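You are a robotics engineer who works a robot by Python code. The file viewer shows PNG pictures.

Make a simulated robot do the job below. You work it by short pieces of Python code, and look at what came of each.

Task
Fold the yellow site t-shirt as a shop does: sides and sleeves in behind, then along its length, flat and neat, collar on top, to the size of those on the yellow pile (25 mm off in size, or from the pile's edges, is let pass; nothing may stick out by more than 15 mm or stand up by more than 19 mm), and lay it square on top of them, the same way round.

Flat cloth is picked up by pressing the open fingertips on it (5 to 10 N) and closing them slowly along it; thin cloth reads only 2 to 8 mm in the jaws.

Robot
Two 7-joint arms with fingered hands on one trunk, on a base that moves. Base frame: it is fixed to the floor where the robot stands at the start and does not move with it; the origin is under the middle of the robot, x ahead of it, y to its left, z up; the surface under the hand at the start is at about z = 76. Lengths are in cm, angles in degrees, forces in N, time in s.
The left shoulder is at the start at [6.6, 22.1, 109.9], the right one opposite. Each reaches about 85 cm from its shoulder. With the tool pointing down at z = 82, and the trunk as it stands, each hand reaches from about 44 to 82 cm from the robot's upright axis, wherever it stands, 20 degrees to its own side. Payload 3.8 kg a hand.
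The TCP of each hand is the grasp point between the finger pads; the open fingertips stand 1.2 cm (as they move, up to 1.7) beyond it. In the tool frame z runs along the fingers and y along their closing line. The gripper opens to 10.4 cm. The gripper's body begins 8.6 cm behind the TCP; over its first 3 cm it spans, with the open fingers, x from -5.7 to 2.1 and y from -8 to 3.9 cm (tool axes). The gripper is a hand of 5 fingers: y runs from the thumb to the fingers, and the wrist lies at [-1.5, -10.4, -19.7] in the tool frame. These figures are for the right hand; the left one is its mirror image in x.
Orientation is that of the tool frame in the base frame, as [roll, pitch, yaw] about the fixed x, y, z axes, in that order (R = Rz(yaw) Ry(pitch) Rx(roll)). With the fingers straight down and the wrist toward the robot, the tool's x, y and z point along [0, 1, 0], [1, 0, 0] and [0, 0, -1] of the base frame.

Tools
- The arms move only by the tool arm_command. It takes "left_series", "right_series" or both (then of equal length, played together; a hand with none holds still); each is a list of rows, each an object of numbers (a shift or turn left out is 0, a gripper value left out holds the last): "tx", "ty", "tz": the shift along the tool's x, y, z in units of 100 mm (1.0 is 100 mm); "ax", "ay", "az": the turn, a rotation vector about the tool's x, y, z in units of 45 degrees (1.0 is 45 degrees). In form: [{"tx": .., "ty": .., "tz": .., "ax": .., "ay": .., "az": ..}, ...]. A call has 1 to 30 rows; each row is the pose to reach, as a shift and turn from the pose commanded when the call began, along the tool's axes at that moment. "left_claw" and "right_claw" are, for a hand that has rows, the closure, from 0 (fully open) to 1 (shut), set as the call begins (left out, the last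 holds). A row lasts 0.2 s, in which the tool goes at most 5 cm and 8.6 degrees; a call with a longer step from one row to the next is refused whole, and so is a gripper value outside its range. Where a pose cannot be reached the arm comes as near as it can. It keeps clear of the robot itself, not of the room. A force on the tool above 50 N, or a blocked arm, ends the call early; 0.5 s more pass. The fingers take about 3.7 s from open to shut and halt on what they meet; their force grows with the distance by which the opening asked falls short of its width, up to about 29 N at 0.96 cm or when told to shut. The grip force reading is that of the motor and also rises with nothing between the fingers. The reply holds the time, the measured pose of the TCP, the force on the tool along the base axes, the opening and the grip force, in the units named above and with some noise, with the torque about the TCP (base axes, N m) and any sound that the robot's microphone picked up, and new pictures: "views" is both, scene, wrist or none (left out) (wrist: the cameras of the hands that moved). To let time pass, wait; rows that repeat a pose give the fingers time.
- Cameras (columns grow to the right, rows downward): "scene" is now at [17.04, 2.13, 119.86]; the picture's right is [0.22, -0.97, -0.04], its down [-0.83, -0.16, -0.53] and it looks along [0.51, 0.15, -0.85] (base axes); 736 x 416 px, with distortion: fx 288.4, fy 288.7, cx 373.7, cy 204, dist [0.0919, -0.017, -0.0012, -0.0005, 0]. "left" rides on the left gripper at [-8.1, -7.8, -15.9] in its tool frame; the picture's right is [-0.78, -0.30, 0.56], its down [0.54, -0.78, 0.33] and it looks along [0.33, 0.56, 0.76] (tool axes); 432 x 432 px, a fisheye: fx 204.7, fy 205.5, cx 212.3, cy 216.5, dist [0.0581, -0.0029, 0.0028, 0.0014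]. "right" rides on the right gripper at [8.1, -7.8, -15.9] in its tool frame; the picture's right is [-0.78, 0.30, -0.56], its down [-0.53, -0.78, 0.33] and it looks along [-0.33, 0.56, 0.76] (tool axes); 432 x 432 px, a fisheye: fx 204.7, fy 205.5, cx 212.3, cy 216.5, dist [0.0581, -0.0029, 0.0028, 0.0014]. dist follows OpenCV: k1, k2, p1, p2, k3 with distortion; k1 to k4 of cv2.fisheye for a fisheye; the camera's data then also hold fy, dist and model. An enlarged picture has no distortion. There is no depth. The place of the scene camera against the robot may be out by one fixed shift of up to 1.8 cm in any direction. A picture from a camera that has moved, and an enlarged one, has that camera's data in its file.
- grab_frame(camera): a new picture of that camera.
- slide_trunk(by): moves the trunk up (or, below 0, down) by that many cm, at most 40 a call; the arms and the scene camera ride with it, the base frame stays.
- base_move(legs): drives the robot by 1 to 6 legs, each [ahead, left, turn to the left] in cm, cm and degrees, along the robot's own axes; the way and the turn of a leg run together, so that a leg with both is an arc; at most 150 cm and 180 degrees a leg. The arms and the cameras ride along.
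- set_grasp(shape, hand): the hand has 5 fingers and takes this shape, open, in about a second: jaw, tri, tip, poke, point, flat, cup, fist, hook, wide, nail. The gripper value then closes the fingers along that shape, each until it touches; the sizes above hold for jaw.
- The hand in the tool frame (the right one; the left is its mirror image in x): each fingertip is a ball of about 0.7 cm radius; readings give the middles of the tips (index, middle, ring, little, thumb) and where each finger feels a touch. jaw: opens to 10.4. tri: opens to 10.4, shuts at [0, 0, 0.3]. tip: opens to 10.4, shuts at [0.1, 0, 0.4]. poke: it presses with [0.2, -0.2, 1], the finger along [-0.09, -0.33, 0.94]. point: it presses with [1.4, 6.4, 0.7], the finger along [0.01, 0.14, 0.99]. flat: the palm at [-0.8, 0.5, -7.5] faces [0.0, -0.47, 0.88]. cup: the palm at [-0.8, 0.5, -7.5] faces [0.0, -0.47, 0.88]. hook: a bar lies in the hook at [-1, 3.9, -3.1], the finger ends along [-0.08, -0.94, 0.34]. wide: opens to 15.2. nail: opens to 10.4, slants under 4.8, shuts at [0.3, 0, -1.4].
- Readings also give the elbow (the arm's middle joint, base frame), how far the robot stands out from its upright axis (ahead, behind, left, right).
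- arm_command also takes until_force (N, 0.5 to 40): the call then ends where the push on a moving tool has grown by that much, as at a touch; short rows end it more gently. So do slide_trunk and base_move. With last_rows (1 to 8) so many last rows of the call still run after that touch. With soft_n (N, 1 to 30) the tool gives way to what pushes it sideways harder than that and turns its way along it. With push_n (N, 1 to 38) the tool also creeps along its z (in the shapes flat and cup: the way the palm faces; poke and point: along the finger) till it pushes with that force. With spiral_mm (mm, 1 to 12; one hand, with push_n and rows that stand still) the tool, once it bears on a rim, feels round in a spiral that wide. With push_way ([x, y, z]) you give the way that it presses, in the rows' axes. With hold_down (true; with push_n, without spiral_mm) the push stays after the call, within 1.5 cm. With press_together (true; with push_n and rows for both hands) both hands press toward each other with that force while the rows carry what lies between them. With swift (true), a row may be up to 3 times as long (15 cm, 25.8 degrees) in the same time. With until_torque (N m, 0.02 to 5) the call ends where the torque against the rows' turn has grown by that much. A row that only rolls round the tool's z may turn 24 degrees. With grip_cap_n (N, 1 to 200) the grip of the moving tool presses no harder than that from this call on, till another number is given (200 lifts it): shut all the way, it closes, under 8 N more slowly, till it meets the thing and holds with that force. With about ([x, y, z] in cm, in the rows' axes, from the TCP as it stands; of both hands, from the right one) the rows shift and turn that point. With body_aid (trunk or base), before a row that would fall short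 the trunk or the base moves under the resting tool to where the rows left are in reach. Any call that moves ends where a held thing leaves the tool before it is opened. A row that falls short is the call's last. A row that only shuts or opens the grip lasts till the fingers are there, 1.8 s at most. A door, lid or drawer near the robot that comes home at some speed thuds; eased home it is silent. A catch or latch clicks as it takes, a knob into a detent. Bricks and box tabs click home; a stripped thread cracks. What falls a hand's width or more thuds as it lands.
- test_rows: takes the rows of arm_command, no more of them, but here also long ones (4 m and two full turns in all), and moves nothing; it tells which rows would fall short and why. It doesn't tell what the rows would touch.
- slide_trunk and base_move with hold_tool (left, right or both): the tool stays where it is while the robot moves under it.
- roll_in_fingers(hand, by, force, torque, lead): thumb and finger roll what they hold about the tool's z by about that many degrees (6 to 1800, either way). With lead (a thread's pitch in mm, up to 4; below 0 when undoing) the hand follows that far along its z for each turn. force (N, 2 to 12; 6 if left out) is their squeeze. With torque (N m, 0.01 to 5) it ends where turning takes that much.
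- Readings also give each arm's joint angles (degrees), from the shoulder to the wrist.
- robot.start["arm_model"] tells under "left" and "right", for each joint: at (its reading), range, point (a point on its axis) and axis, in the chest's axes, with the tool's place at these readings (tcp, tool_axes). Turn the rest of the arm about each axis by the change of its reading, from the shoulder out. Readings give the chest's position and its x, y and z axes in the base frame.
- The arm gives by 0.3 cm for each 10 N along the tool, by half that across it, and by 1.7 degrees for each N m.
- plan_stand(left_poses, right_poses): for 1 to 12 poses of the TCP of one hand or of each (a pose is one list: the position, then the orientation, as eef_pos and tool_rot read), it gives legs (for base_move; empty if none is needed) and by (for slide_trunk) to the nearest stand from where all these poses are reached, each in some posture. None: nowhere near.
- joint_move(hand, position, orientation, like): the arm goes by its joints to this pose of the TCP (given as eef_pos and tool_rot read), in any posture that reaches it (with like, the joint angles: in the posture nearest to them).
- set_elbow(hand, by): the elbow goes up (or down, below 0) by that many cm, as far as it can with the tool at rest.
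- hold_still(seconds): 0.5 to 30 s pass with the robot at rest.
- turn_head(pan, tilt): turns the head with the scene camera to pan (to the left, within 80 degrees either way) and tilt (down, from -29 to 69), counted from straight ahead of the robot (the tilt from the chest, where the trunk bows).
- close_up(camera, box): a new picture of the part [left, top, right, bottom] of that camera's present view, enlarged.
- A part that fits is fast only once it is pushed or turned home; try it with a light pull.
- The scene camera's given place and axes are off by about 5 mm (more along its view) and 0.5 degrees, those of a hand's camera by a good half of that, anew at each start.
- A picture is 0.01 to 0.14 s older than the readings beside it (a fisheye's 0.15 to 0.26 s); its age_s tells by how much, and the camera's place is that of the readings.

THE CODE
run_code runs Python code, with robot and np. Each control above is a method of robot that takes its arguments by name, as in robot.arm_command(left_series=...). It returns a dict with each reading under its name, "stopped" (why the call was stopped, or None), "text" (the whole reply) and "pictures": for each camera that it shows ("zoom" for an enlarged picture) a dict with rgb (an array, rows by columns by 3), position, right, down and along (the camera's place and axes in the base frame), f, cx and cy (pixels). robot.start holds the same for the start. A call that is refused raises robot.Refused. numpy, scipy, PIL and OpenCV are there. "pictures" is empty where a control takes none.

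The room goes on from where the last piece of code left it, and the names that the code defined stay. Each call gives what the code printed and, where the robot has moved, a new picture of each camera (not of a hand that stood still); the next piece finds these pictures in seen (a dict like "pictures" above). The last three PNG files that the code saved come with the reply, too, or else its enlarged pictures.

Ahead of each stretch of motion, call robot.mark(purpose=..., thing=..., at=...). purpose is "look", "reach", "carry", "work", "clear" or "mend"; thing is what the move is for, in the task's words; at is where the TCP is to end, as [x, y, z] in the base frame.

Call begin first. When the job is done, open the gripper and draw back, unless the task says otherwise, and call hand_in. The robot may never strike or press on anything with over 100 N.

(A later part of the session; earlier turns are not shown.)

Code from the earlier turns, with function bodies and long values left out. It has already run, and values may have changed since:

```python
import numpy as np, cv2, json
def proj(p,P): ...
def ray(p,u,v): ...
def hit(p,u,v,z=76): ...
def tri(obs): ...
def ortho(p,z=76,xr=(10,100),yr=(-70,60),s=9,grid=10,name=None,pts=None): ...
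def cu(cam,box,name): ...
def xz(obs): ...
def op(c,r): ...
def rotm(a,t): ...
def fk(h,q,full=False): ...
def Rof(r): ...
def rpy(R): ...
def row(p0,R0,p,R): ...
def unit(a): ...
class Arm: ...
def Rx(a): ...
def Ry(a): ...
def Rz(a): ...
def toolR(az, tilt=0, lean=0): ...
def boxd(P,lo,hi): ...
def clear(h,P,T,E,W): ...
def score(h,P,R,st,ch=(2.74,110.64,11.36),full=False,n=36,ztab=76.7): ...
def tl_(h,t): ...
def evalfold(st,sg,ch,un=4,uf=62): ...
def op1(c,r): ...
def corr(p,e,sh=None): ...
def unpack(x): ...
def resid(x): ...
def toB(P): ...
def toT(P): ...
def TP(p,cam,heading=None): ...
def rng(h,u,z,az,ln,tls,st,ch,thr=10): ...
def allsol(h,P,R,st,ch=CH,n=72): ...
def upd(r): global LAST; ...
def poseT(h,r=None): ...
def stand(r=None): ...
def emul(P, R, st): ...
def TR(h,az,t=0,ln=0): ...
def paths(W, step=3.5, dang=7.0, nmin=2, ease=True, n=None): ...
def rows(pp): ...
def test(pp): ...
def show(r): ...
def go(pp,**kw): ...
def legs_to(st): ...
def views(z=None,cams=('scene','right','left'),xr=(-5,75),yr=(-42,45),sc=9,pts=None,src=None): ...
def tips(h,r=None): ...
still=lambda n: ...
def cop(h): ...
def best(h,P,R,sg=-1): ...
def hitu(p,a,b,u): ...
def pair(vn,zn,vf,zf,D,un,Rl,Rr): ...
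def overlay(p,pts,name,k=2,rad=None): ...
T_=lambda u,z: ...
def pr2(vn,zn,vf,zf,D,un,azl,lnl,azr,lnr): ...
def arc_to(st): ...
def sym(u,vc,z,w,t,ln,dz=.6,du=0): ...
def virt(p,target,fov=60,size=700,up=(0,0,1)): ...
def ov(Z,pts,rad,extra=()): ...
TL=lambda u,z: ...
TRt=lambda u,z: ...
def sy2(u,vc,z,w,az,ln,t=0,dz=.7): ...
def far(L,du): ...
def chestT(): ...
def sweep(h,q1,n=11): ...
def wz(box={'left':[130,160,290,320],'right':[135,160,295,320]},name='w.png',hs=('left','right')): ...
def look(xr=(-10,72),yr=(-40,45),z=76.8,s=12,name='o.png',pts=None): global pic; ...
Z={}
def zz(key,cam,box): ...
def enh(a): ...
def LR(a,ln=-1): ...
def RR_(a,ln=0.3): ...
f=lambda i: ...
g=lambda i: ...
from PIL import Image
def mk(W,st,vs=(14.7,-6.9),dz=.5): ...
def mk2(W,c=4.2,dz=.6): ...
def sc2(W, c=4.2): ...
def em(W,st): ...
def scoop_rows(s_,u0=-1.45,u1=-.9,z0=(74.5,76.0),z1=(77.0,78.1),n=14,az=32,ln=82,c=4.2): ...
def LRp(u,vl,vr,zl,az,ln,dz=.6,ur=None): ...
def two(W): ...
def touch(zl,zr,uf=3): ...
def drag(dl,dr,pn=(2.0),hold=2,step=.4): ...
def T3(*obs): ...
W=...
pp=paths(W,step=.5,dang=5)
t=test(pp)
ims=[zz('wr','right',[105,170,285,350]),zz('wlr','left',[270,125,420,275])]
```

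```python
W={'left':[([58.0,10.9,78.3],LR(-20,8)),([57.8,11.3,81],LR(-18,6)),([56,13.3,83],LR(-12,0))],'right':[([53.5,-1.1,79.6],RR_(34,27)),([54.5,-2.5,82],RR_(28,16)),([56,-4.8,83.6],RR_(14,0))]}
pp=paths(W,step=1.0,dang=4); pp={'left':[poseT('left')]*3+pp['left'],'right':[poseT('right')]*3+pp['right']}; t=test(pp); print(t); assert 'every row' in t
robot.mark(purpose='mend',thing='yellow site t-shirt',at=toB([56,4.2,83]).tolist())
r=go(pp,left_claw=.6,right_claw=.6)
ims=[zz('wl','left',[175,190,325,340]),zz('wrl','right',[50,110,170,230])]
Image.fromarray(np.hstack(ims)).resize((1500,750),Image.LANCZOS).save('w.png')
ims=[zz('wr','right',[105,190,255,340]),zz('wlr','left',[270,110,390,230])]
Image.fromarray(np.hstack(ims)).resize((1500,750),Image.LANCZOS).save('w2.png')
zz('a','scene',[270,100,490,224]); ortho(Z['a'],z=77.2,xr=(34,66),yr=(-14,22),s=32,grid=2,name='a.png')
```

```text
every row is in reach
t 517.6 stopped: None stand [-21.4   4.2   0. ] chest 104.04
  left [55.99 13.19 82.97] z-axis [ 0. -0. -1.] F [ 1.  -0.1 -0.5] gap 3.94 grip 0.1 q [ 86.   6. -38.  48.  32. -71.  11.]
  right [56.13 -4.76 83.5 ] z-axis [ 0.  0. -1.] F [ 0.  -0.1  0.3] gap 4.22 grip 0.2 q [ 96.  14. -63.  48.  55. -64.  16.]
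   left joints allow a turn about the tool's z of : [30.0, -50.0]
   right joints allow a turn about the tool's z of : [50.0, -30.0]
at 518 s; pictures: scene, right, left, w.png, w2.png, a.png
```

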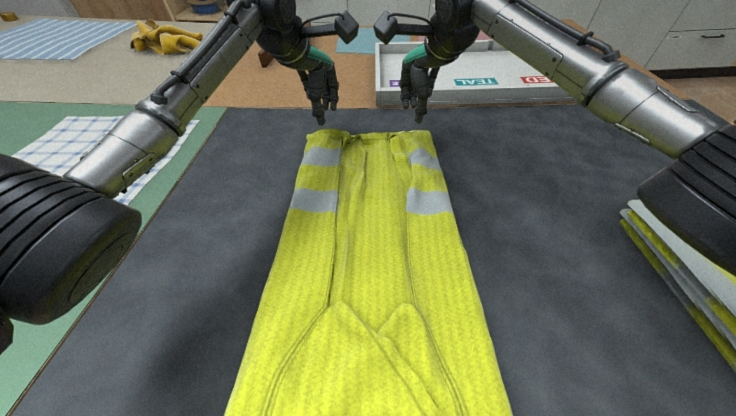

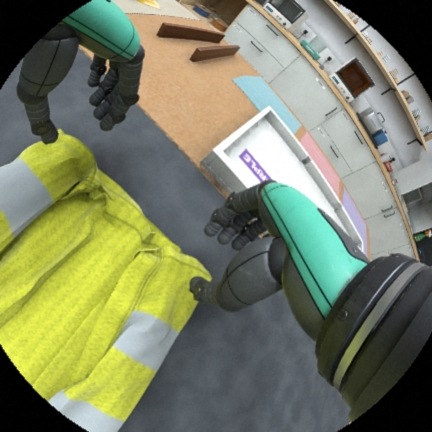

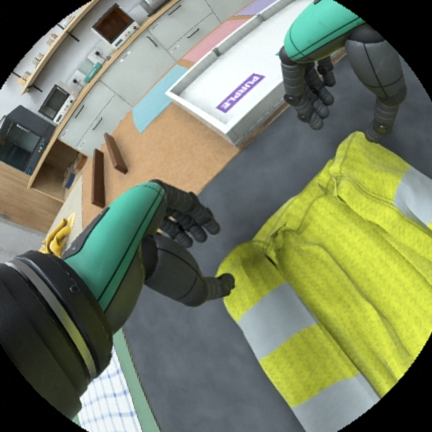

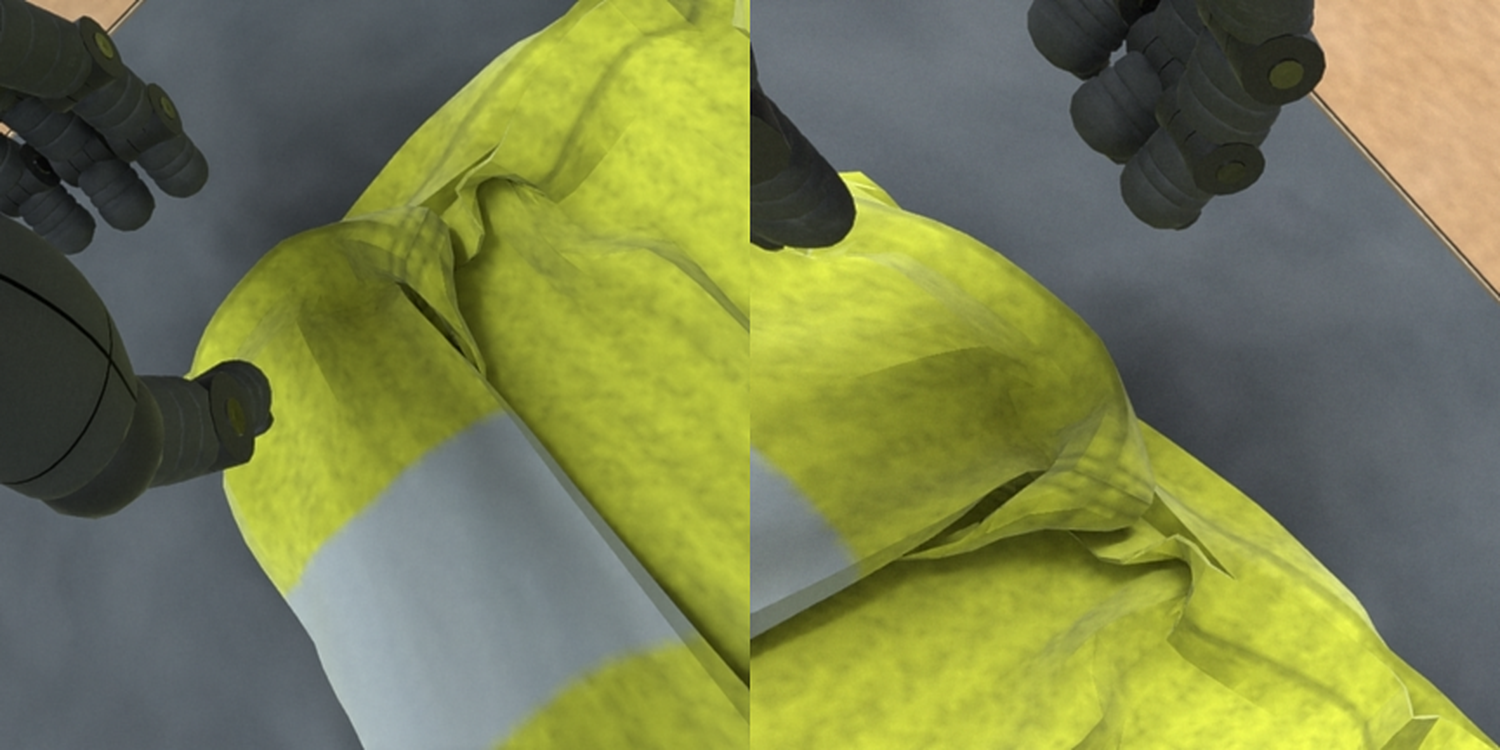

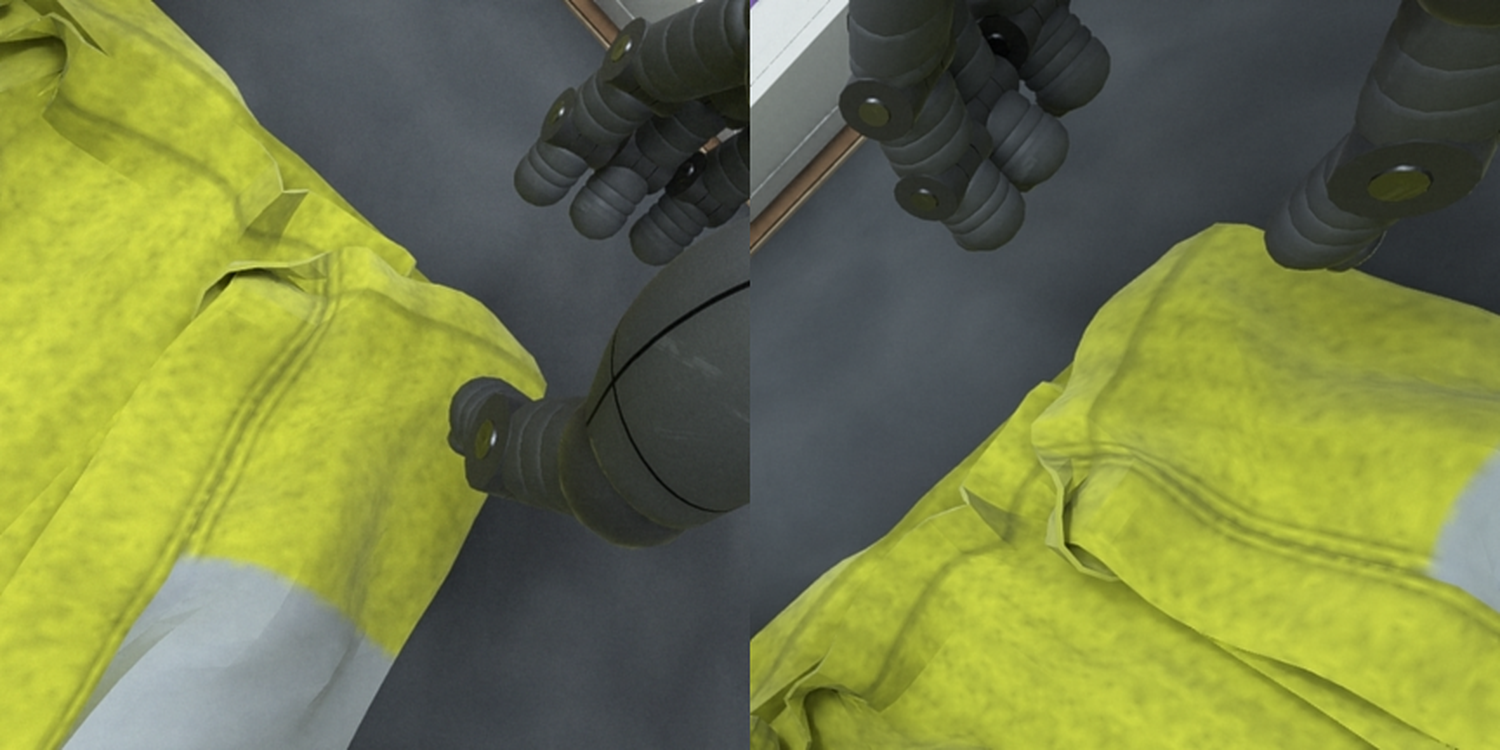

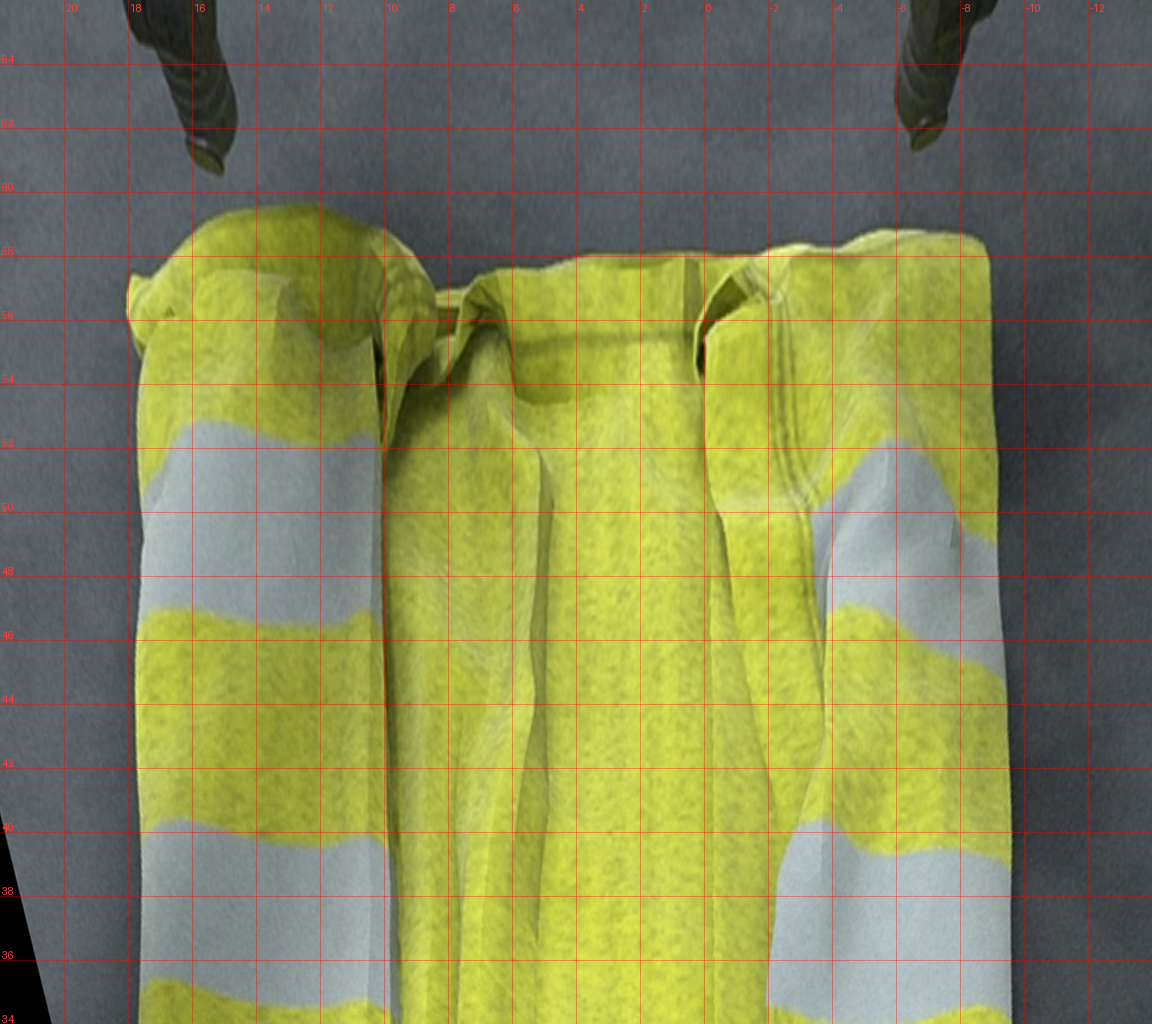

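```python
W=[LRp(50,12.4,-4.8,82.3,25,12),LRp(45.2,11.3,-4.7,80.2,33,20),LRp(45.0,11.2,-4.6,77.9,33,20,dz=.7)]
pp=paths(two(W),step=1.5,dang=6); t=test(pp); print(t); assert 'every row' in t
robot.mark(purpose='mend',thing='yellow site t-shirt',at=toB([45,4.2,78]).tolist())
r=go(pp,left_claw=.93,right_claw=.93)
r=drag((0,-1.5),(0,2.8),step=.5,hold=1)
zz('a','scene',[250,110,510,257]); ortho(Z['a'],z=77.2,xr=(28,62),yr=(-14,22),s=30,grid=2,name='a.png')
wz(box={'left':[110,140,370,400],'right':[60,140,320,400]})
```

```text
every row is in reach
t 520.5 stopped: None stand [-21.4   4.2   0. ] chest 104.01
  left [45.02 11.23 77.93] z-axis [ 0.28 -0.18 -0.94] F [ 0.9  0.2 -0.3] gap 0.83 grip 0.1 q [ 53.  27. -34.  97.  39. -55.   4.]
  right [44.92 -4.63 78.63] z-axis [ 0.28  0.18 -0.94] F [-0.1 -0.5  0.6] gap 0.78 grip 0.1 q [ 74.  46. -63.  98.  51. -41.  21.]
   left joints allow a turn about the tool's z of : [120.0, -150.0]
   right joints allow a turn about the tool's z of : [170.0, -160.0]
t 522.8 stopped: None stand [-21.4   4.2   0. ] chest 104.01
  left [44.98  9.78 77.61] z-axis [ 0.28 -0.18 -0.94] F [0.8 2.3 2.3] gap 0.71 grip 0.0 q [ 54.  25. -36.  96.  37. -55.   6.]
  right [44.87 -1.82 78.29] z-axis [ 0.28  0.18 -0.94] F [-0.1 -1.3  1.5] gap 0.77 grip 0.0 q [ 73.  41. -63.  98.  46. -43.  24.]
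   left joints allow a turn about the tool's z of : [120.0, -180.0]
   right joints allow a turn about the tool's z of : [180.0, -120.0]
at 523 s; pictures: scene, right, left, a.png, w.png
```

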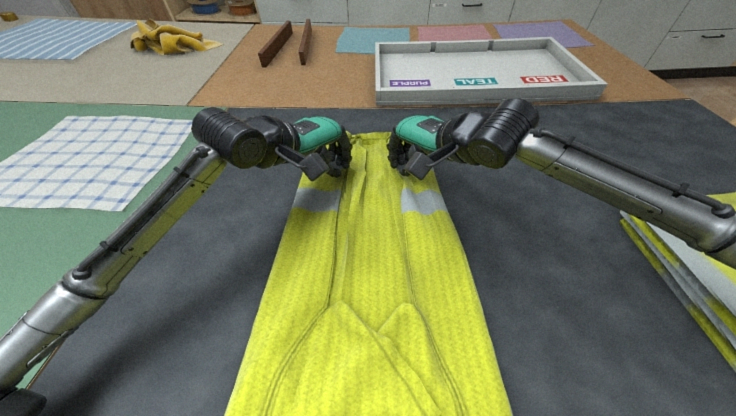

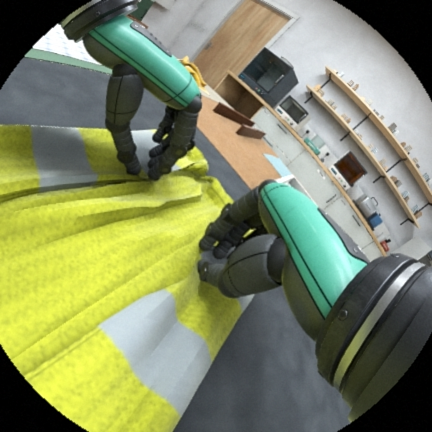

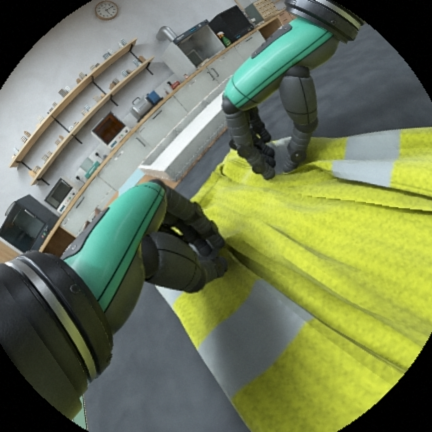

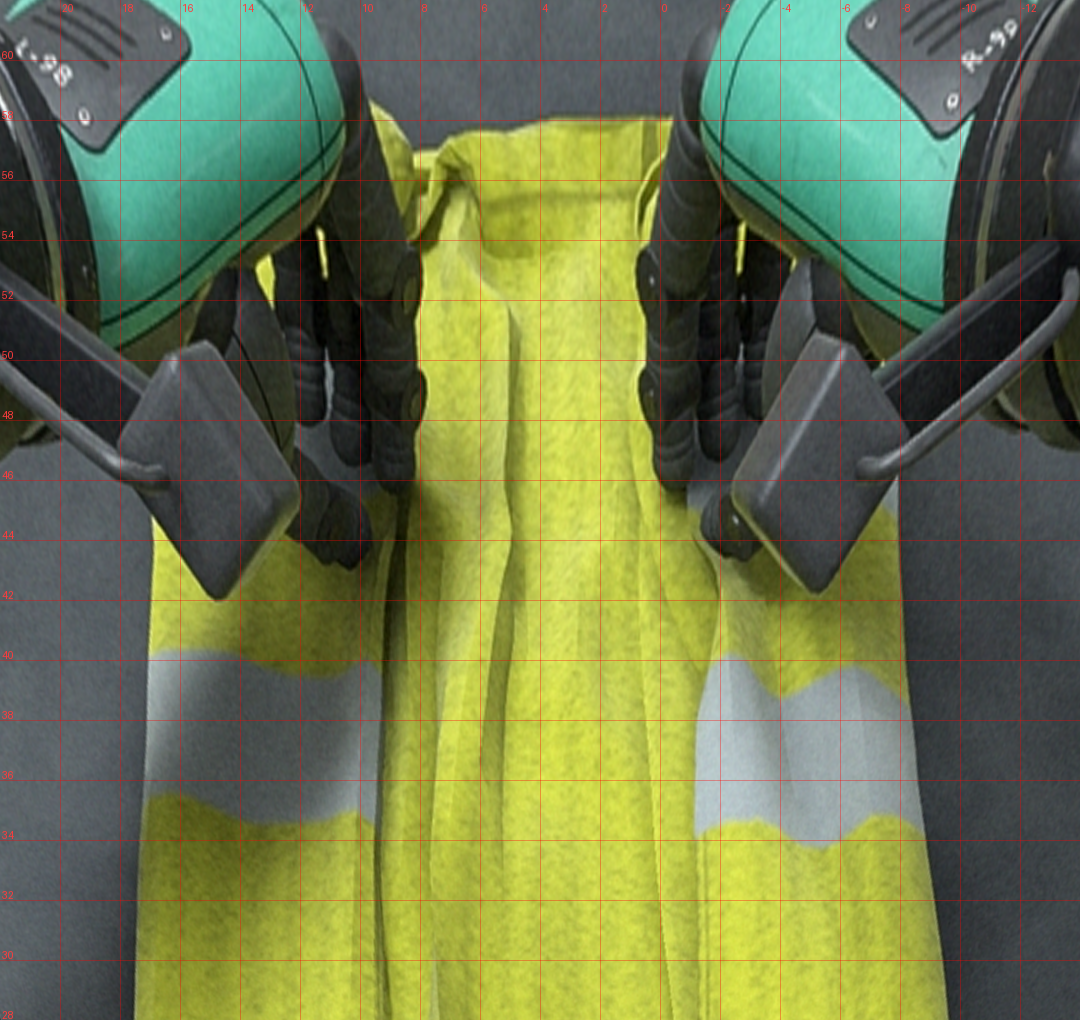

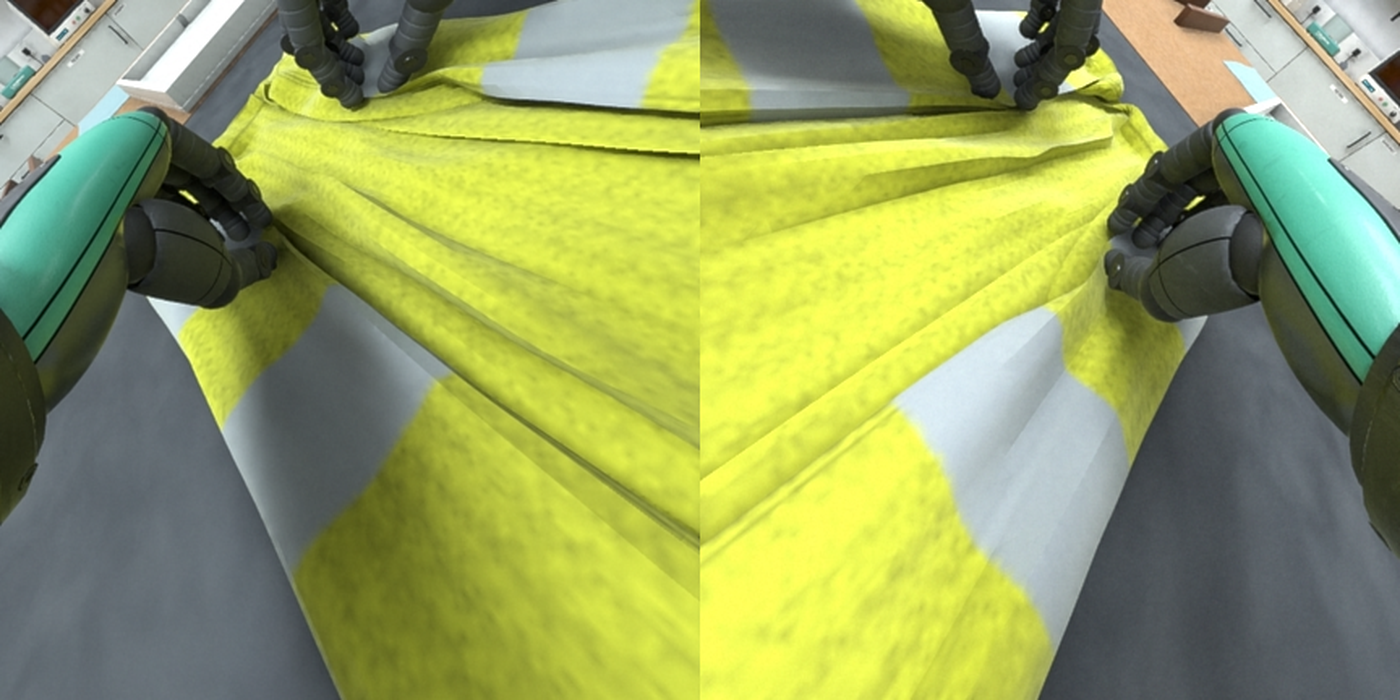

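```python
W=[LRp(45.5,10.0,-2.0,80.2,32,18),LRp(51,12.4,-4.2,82.3,23,6),LRp(55.9,13.3,-5.0,80.8,14,-5)]
pp=paths(two(W),step=1.8,dang=6); t=test(pp); print(t); assert 'every row' in t
robot.mark(purpose='reach',thing='yellow site t-shirt',at=toB([55.9,4.2,77.5]).tolist())
r=go(pp,left_claw=.55,right_claw=.55)
print(tips('left').round(1),tips('right').round(1))
ims=[zz('wl','left',[175,180,325,330]),zz('wrl','right',[50,100,170,220])]
Image.fromarray(np.hstack(ims)).resize((1500,750),Image.LANCZOS).save('w.png')
ims=[zz('wr','right',[105,180,255,330]),zz('wlr','left',[270,100,390,220])]
Image.fromarray(np.hstack(ims)).resize((1500,750),Image.LANCZOS).save('w2.png')
zz('a','scene',[230,100,510,258]); ortho(Z['a'],z=77.2,xr=(26,66),yr=(-16,24),s=26,grid=2,name='a.png')
```

```text
every row is in reach
t 525.5 stopped: None stand [-21.4   4.2   0. ] chest 104.0
  left [55.95 13.23 80.69] z-axis [-0.08  0.01 -1.  ] F [ 0.8  0.  -0.4] gap 4.67 grip 0.1 q [ 90.   2. -38.  36.  36. -70.   5.]
  right [55.92 -5.   81.41] z-axis [-0.08 -0.02 -1.  ] F [ 0.2 -0.4  0.6] gap 4.69 grip 0.0 q [ 97.   9. -63.  37.  58. -66.  11.]
   left joints allow a turn about the tool's z of : [10.0, -40.0]
   right joints allow a turn about the tool's z of : [40.0, -20.0]
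[[58.6 11.8 80. ]
 [59.1 13.6 80. ]
 [59.6 15.1 80.4]
 [60.2 16.5 81.6]
 [52.7 14.  80.6]] [[58.6 -3.6 80.8]
 [59.2 -5.3 80.7]
 [59.6 -7.  81.1]
 [60.2 -8.2 82.4]
 [52.8 -5.8 81.4]]
at 525 s; pictures: scene, right, left, w.png, w2.png, a.png
```

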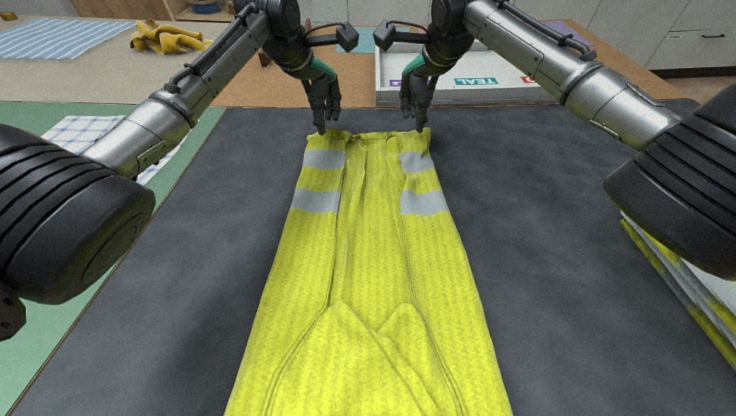

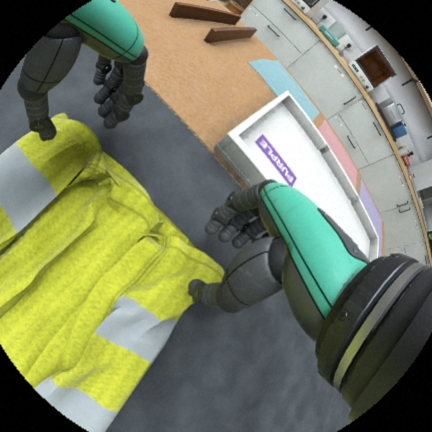

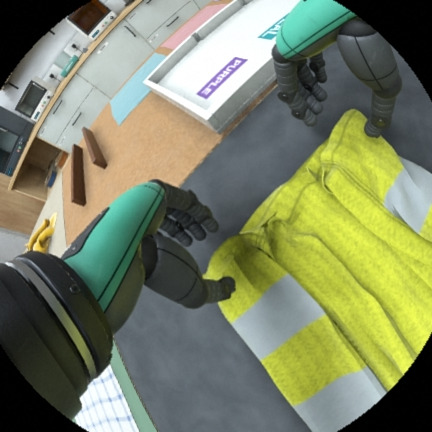

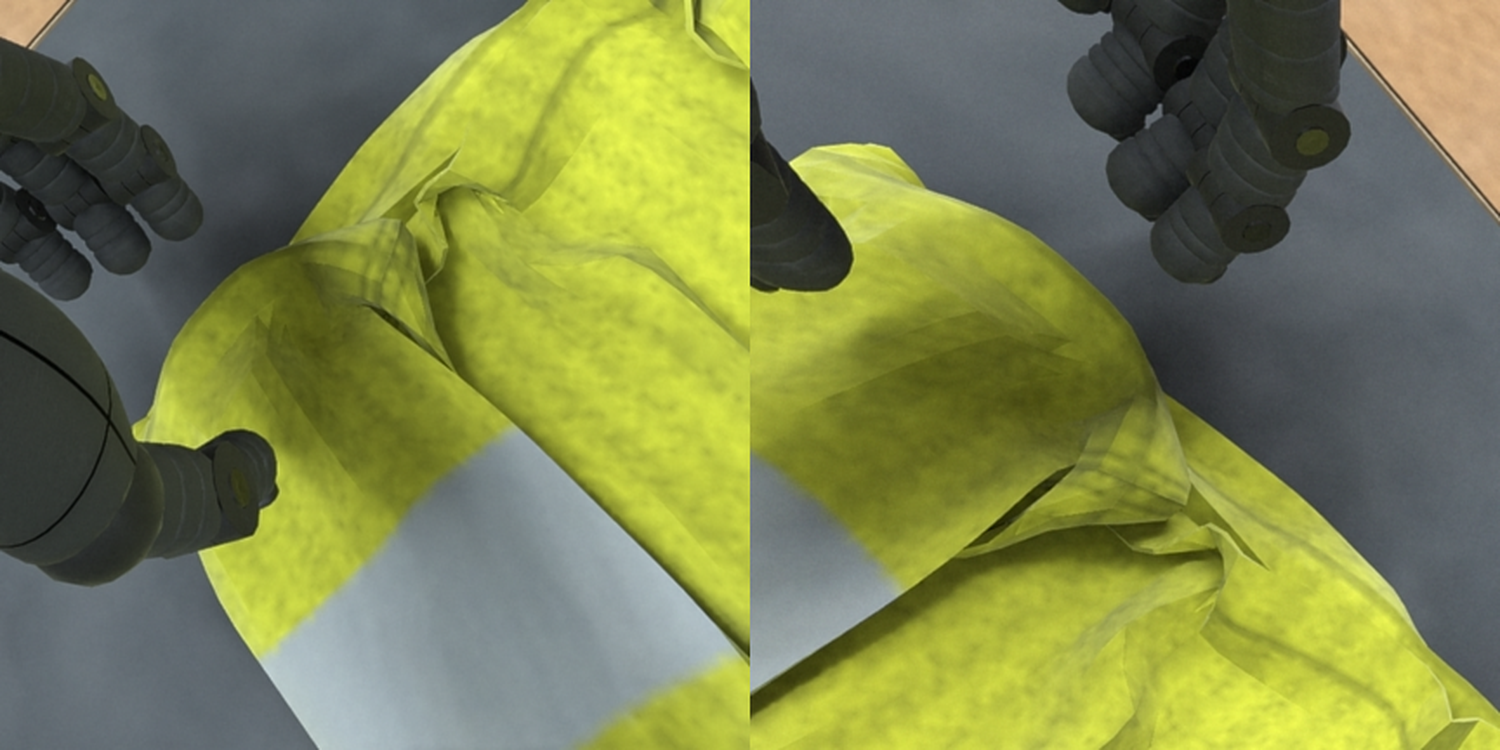

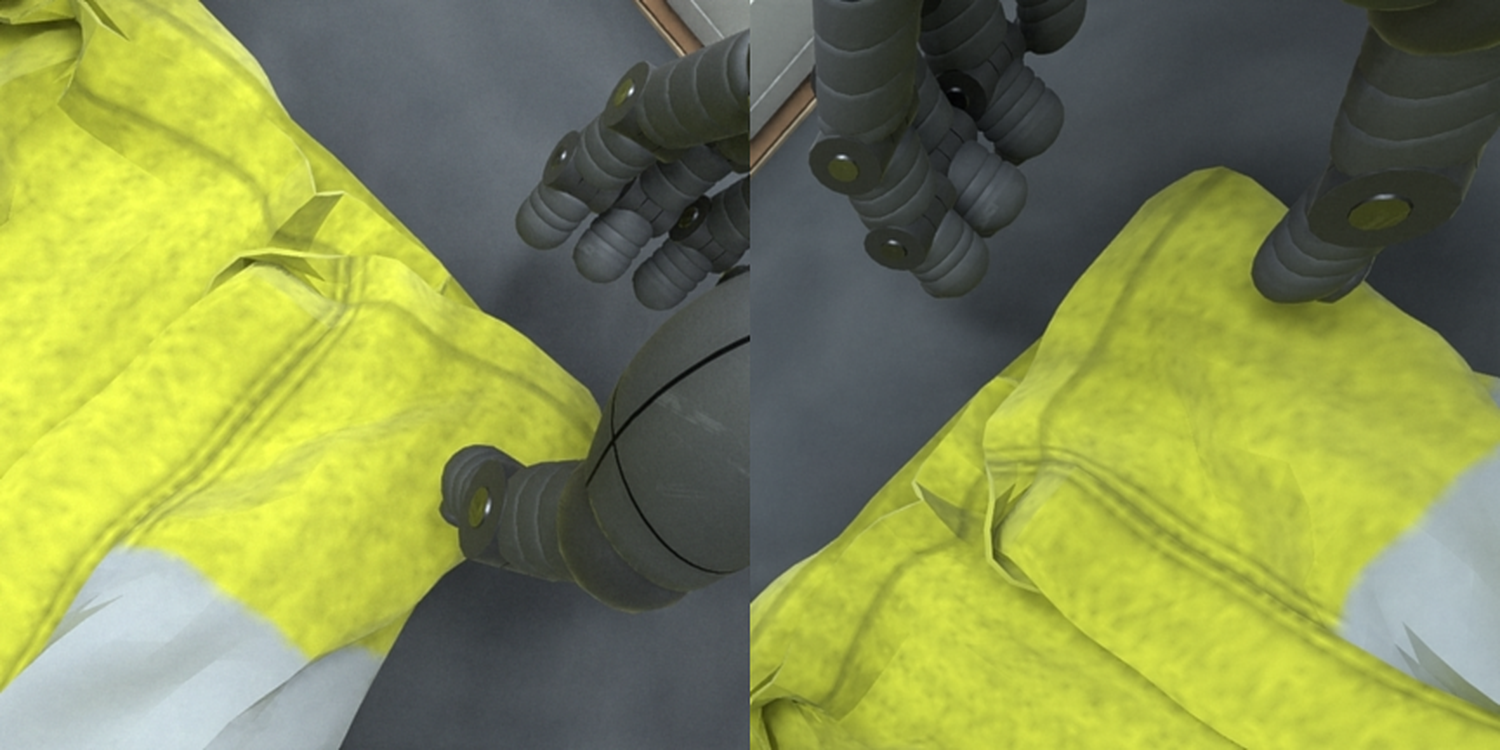

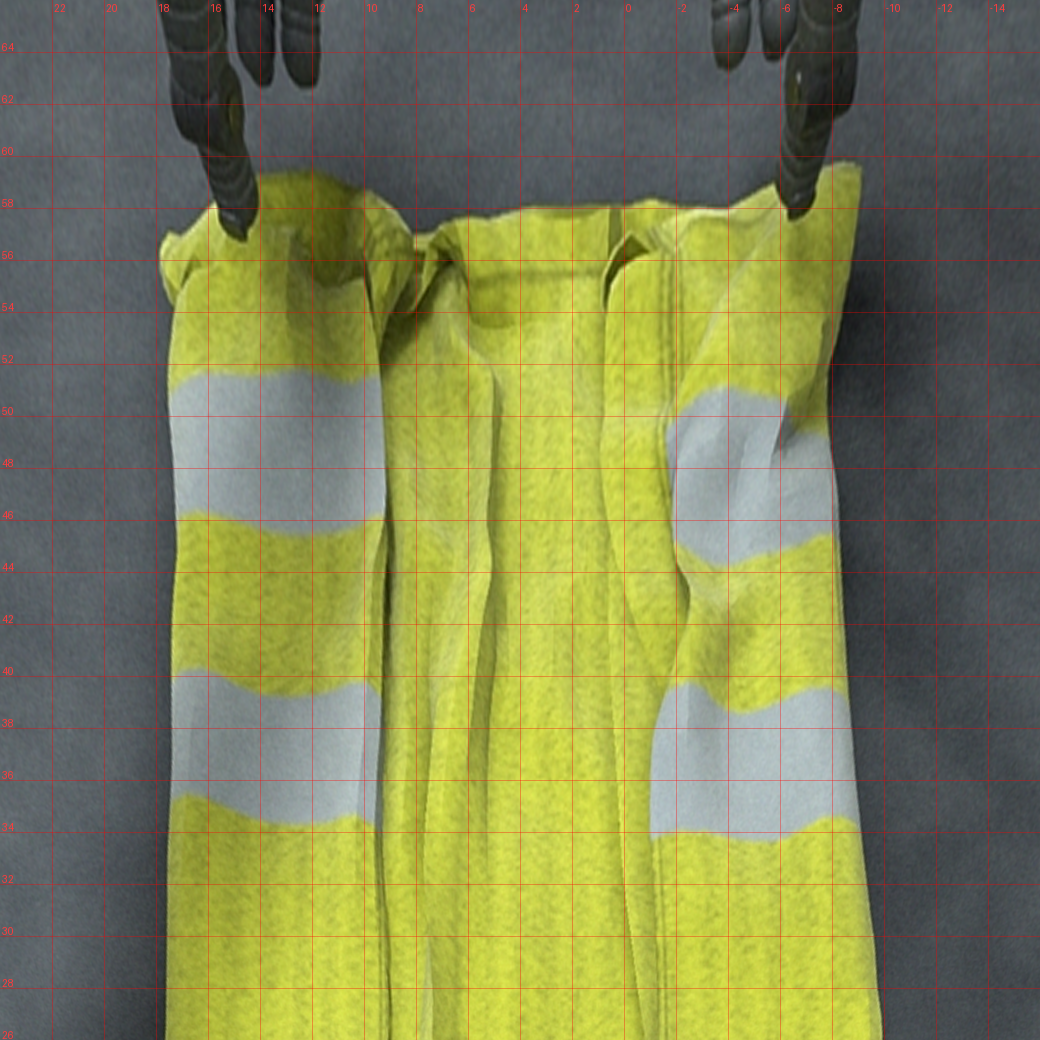

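```python
pp=paths(two([LRp(55.9,13.2,-4.5,77.45,14,-5,dz=.6)]),step=.9,dang=6); t=test(pp); assert 'every row' in t,t
r=go(pp,until_force=5)
r=go({h:[poseT(h)]*4 for h in('left','right')},push_n=4)
print(cop('left'),cop('right'))
zl,zr=poseT('left')[0][2],poseT('right')[0][2]
ims=[zz('wl','left',[175,180,325,330]),zz('wr','right',[105,180,255,330])]
Image.fromarray(np.hstack(ims)).resize((1500,750),Image.LANCZOS).save('w.png')
ims=[zz('wrl','right',[50,100,170,220]),zz('wlr','left',[270,100,390,220])]
Image.fromarray(np.hstack(ims)).resize((1500,750),Image.LANCZOS).save('w2.png')
```

```text
t 527.4 stopped: None stand [-21.4   4.2   0. ] chest 104.01
  left [55.92 13.26 77.43] z-axis [-0.08  0.02 -1.  ] F [0.8 0.  0.1] gap 4.67 grip 0.0 q [ 88.   2. -39.  34.  34. -66.   6.]
  right [55.94 -4.49 78.1 ] z-axis [-0.08 -0.02 -1.  ] F [ 0.3 -0.2  1. ] gap 4.69 grip 0.1 q [ 94.   8. -63.  36.  56. -62.  12.]
   left joints allow a turn about the tool's z of : [10.0, -40.0]
   right joints allow a turn about the tool's z of : [40.0, -10.0]
t 529.0 stopped: None stand [-21.4   4.2   0. ] chest 104.01
  left [55.9  13.23 77.39] z-axis [-0.07  0.02 -1.  ] F [-0.5  0.6  4.7] gap 4.49 grip 0.0 q [ 87.   2. -39.  35.  34. -66.   6.]
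  right [55.82 -4.47 77.8 ] z-axis [-0.08 -0.02 -1.  ] F [ 0.4 -0.6  1. ] gap 4.69 grip 0.0 q [ 94.   8. -63.  36.  56. -62.  12.]
   left_mean force : [0.77, 0.32, 2.82]
   left_touch : [[-1.02, 3.09, 1.25], [1.12, 2.84, 1.2], None, None, None]
   right_mean force : [0.28, -0.5, 0.81]
   left joints allow a turn about the tool's z of : [10.0, -40.0]
   right joints allow a turn about the tool's z of : [40.0, -10.0]
[ 0.5 -0.8] [-9.1  7.9]
at 529 s; pictures: scene, right, left, w.png, w2.png
```

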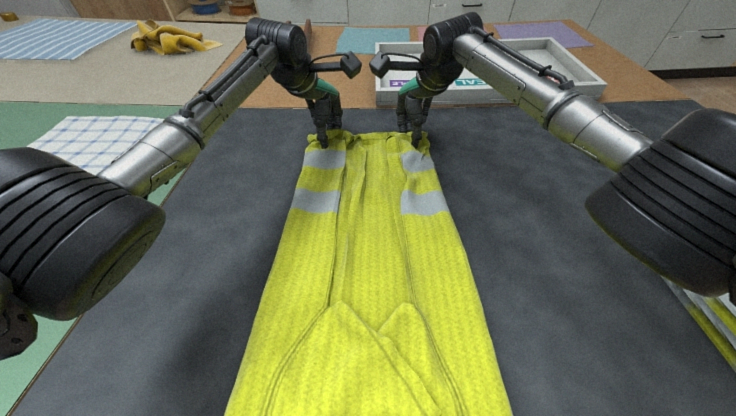

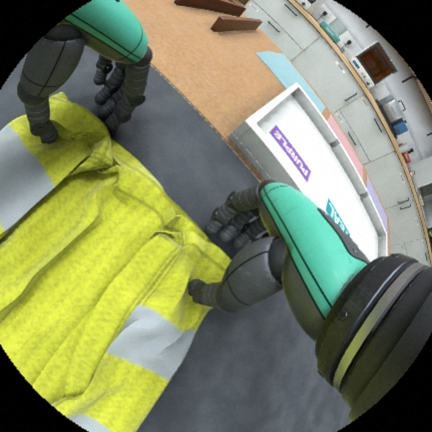

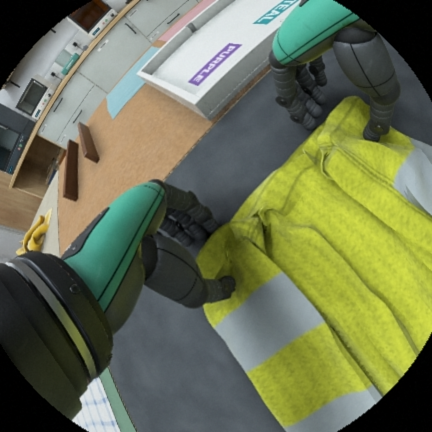

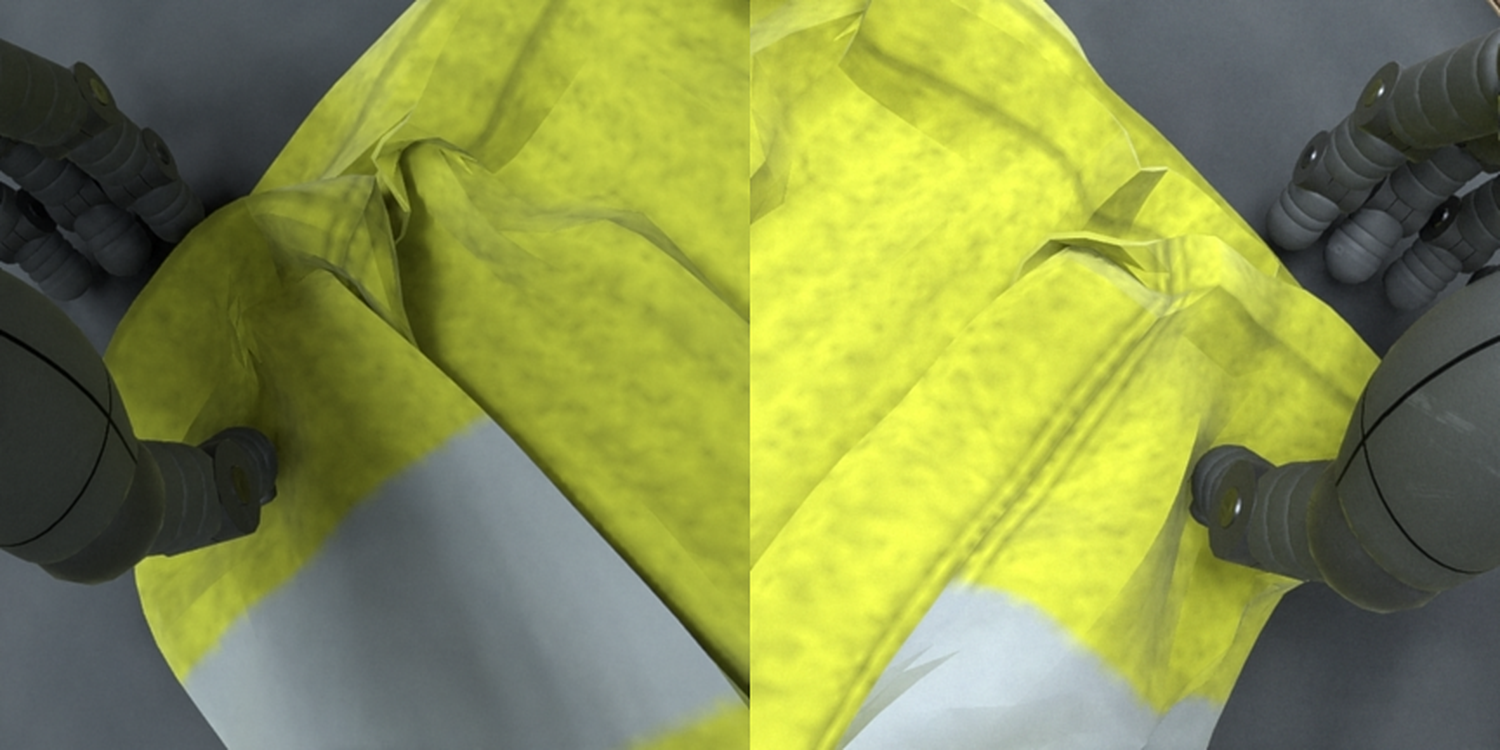

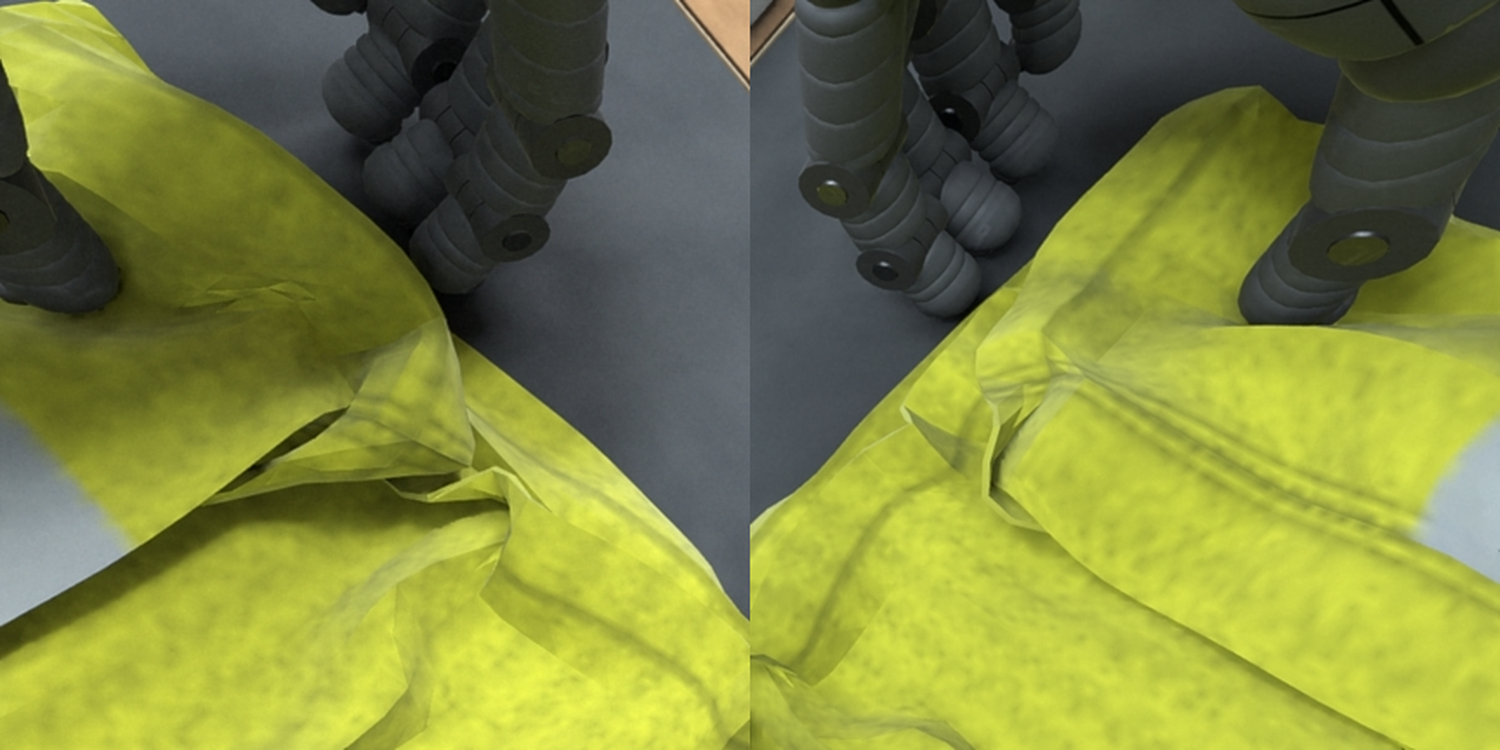

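```python
r=go({'right':[poseT('right')]*3},push_n=4)
zl,zr=poseT('left')[0][2],poseT('right')[0][2]
W={'left':[([54.5,13.4,zl],LR(-14,-8))],'right':[([54.5,-4.7,zr],RR_(14,-8))]}
pp=paths(W,n=8,ease=False); pp={h:w+[w[-1]]*4 for h,w in pp.items()}; t=test(pp); assert 'every row' in t,t
r=go(pp,left_claw=1,right_claw=1,grip_cap_n=6,push_n=3.5)
ims=[zz('wl','left',[165,180,315,330]),zz('wr','right',[115,180,265,330])]
Image.fromarray(np.hstack(ims)).resize((1500,750),Image.LANCZOS).save('w.png')
ims=[zz('wrl','right',[45,95,165,215]),zz('wlr','left',[275,95,395,215])]
Image.fromarray(np.hstack(ims)).resize((1500,750),Image.LANCZOS).save('w2.png')
```

```text
t 530.1 stopped: None stand [-21.4   4.2   0. ] chest 104.01
  left [55.9  13.25 77.36] z-axis [-0.07  0.02 -1.  ] F [-0.1  0.8  4.1] gap 4.67 grip 0.1 q [ 87.   2. -39.  35.  34. -66.   6.]
  right [55.8  -4.49 77.67] z-axis [-0.08 -0.02 -1.  ] F [ 0.2 -0.6  3.4] gap 4.73 grip 0.2 q [ 94.   8. -63.  36.  56. -62.  12.]
   left_mean force : [-0.02, 0.98, 4.13]
   left_touch : [[-1.02, 3.33, 1.26], [1.17, 2.88, 1.2], None, None, None]
   right_mean force : [0.34, -0.55, 2.6]
   right_touch : [[1.06, 3.19, 1.25], None, None, None, None]
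   right joints allow a turn about the tool's z of : [40.0, -10.0]
t 532.8 stopped: None stand [-21.4   4.2   0. ] chest 104.0
  left [54.47 13.33 77.41] z-axis [-0.14  0.03 -0.99] F [ 1.1 -1.   3.4] gap 0.0 grip 6.6 q [ 88.   2. -39.  36.  35. -71.   6.]
  right [54.48 -4.74 77.62] z-axis [-0.13 -0.04 -0.99] F [ 1.  -0.3  3.3] gap 0.0 grip 6.1 q [ 93.   9. -63.  38.  56. -66.  12.]
   left_mean force : [1.97, -0.36, 3.76]
   right_mean force : [1.34, -0.5, 3.0]
   left joints allow a turn about the tool's z of : [10.0, -40.0]
   right joints allow a turn about the tool's z of : [40.0, -20.0]
at 533 s; pictures: scene, right, left, w.png, w2.png
```

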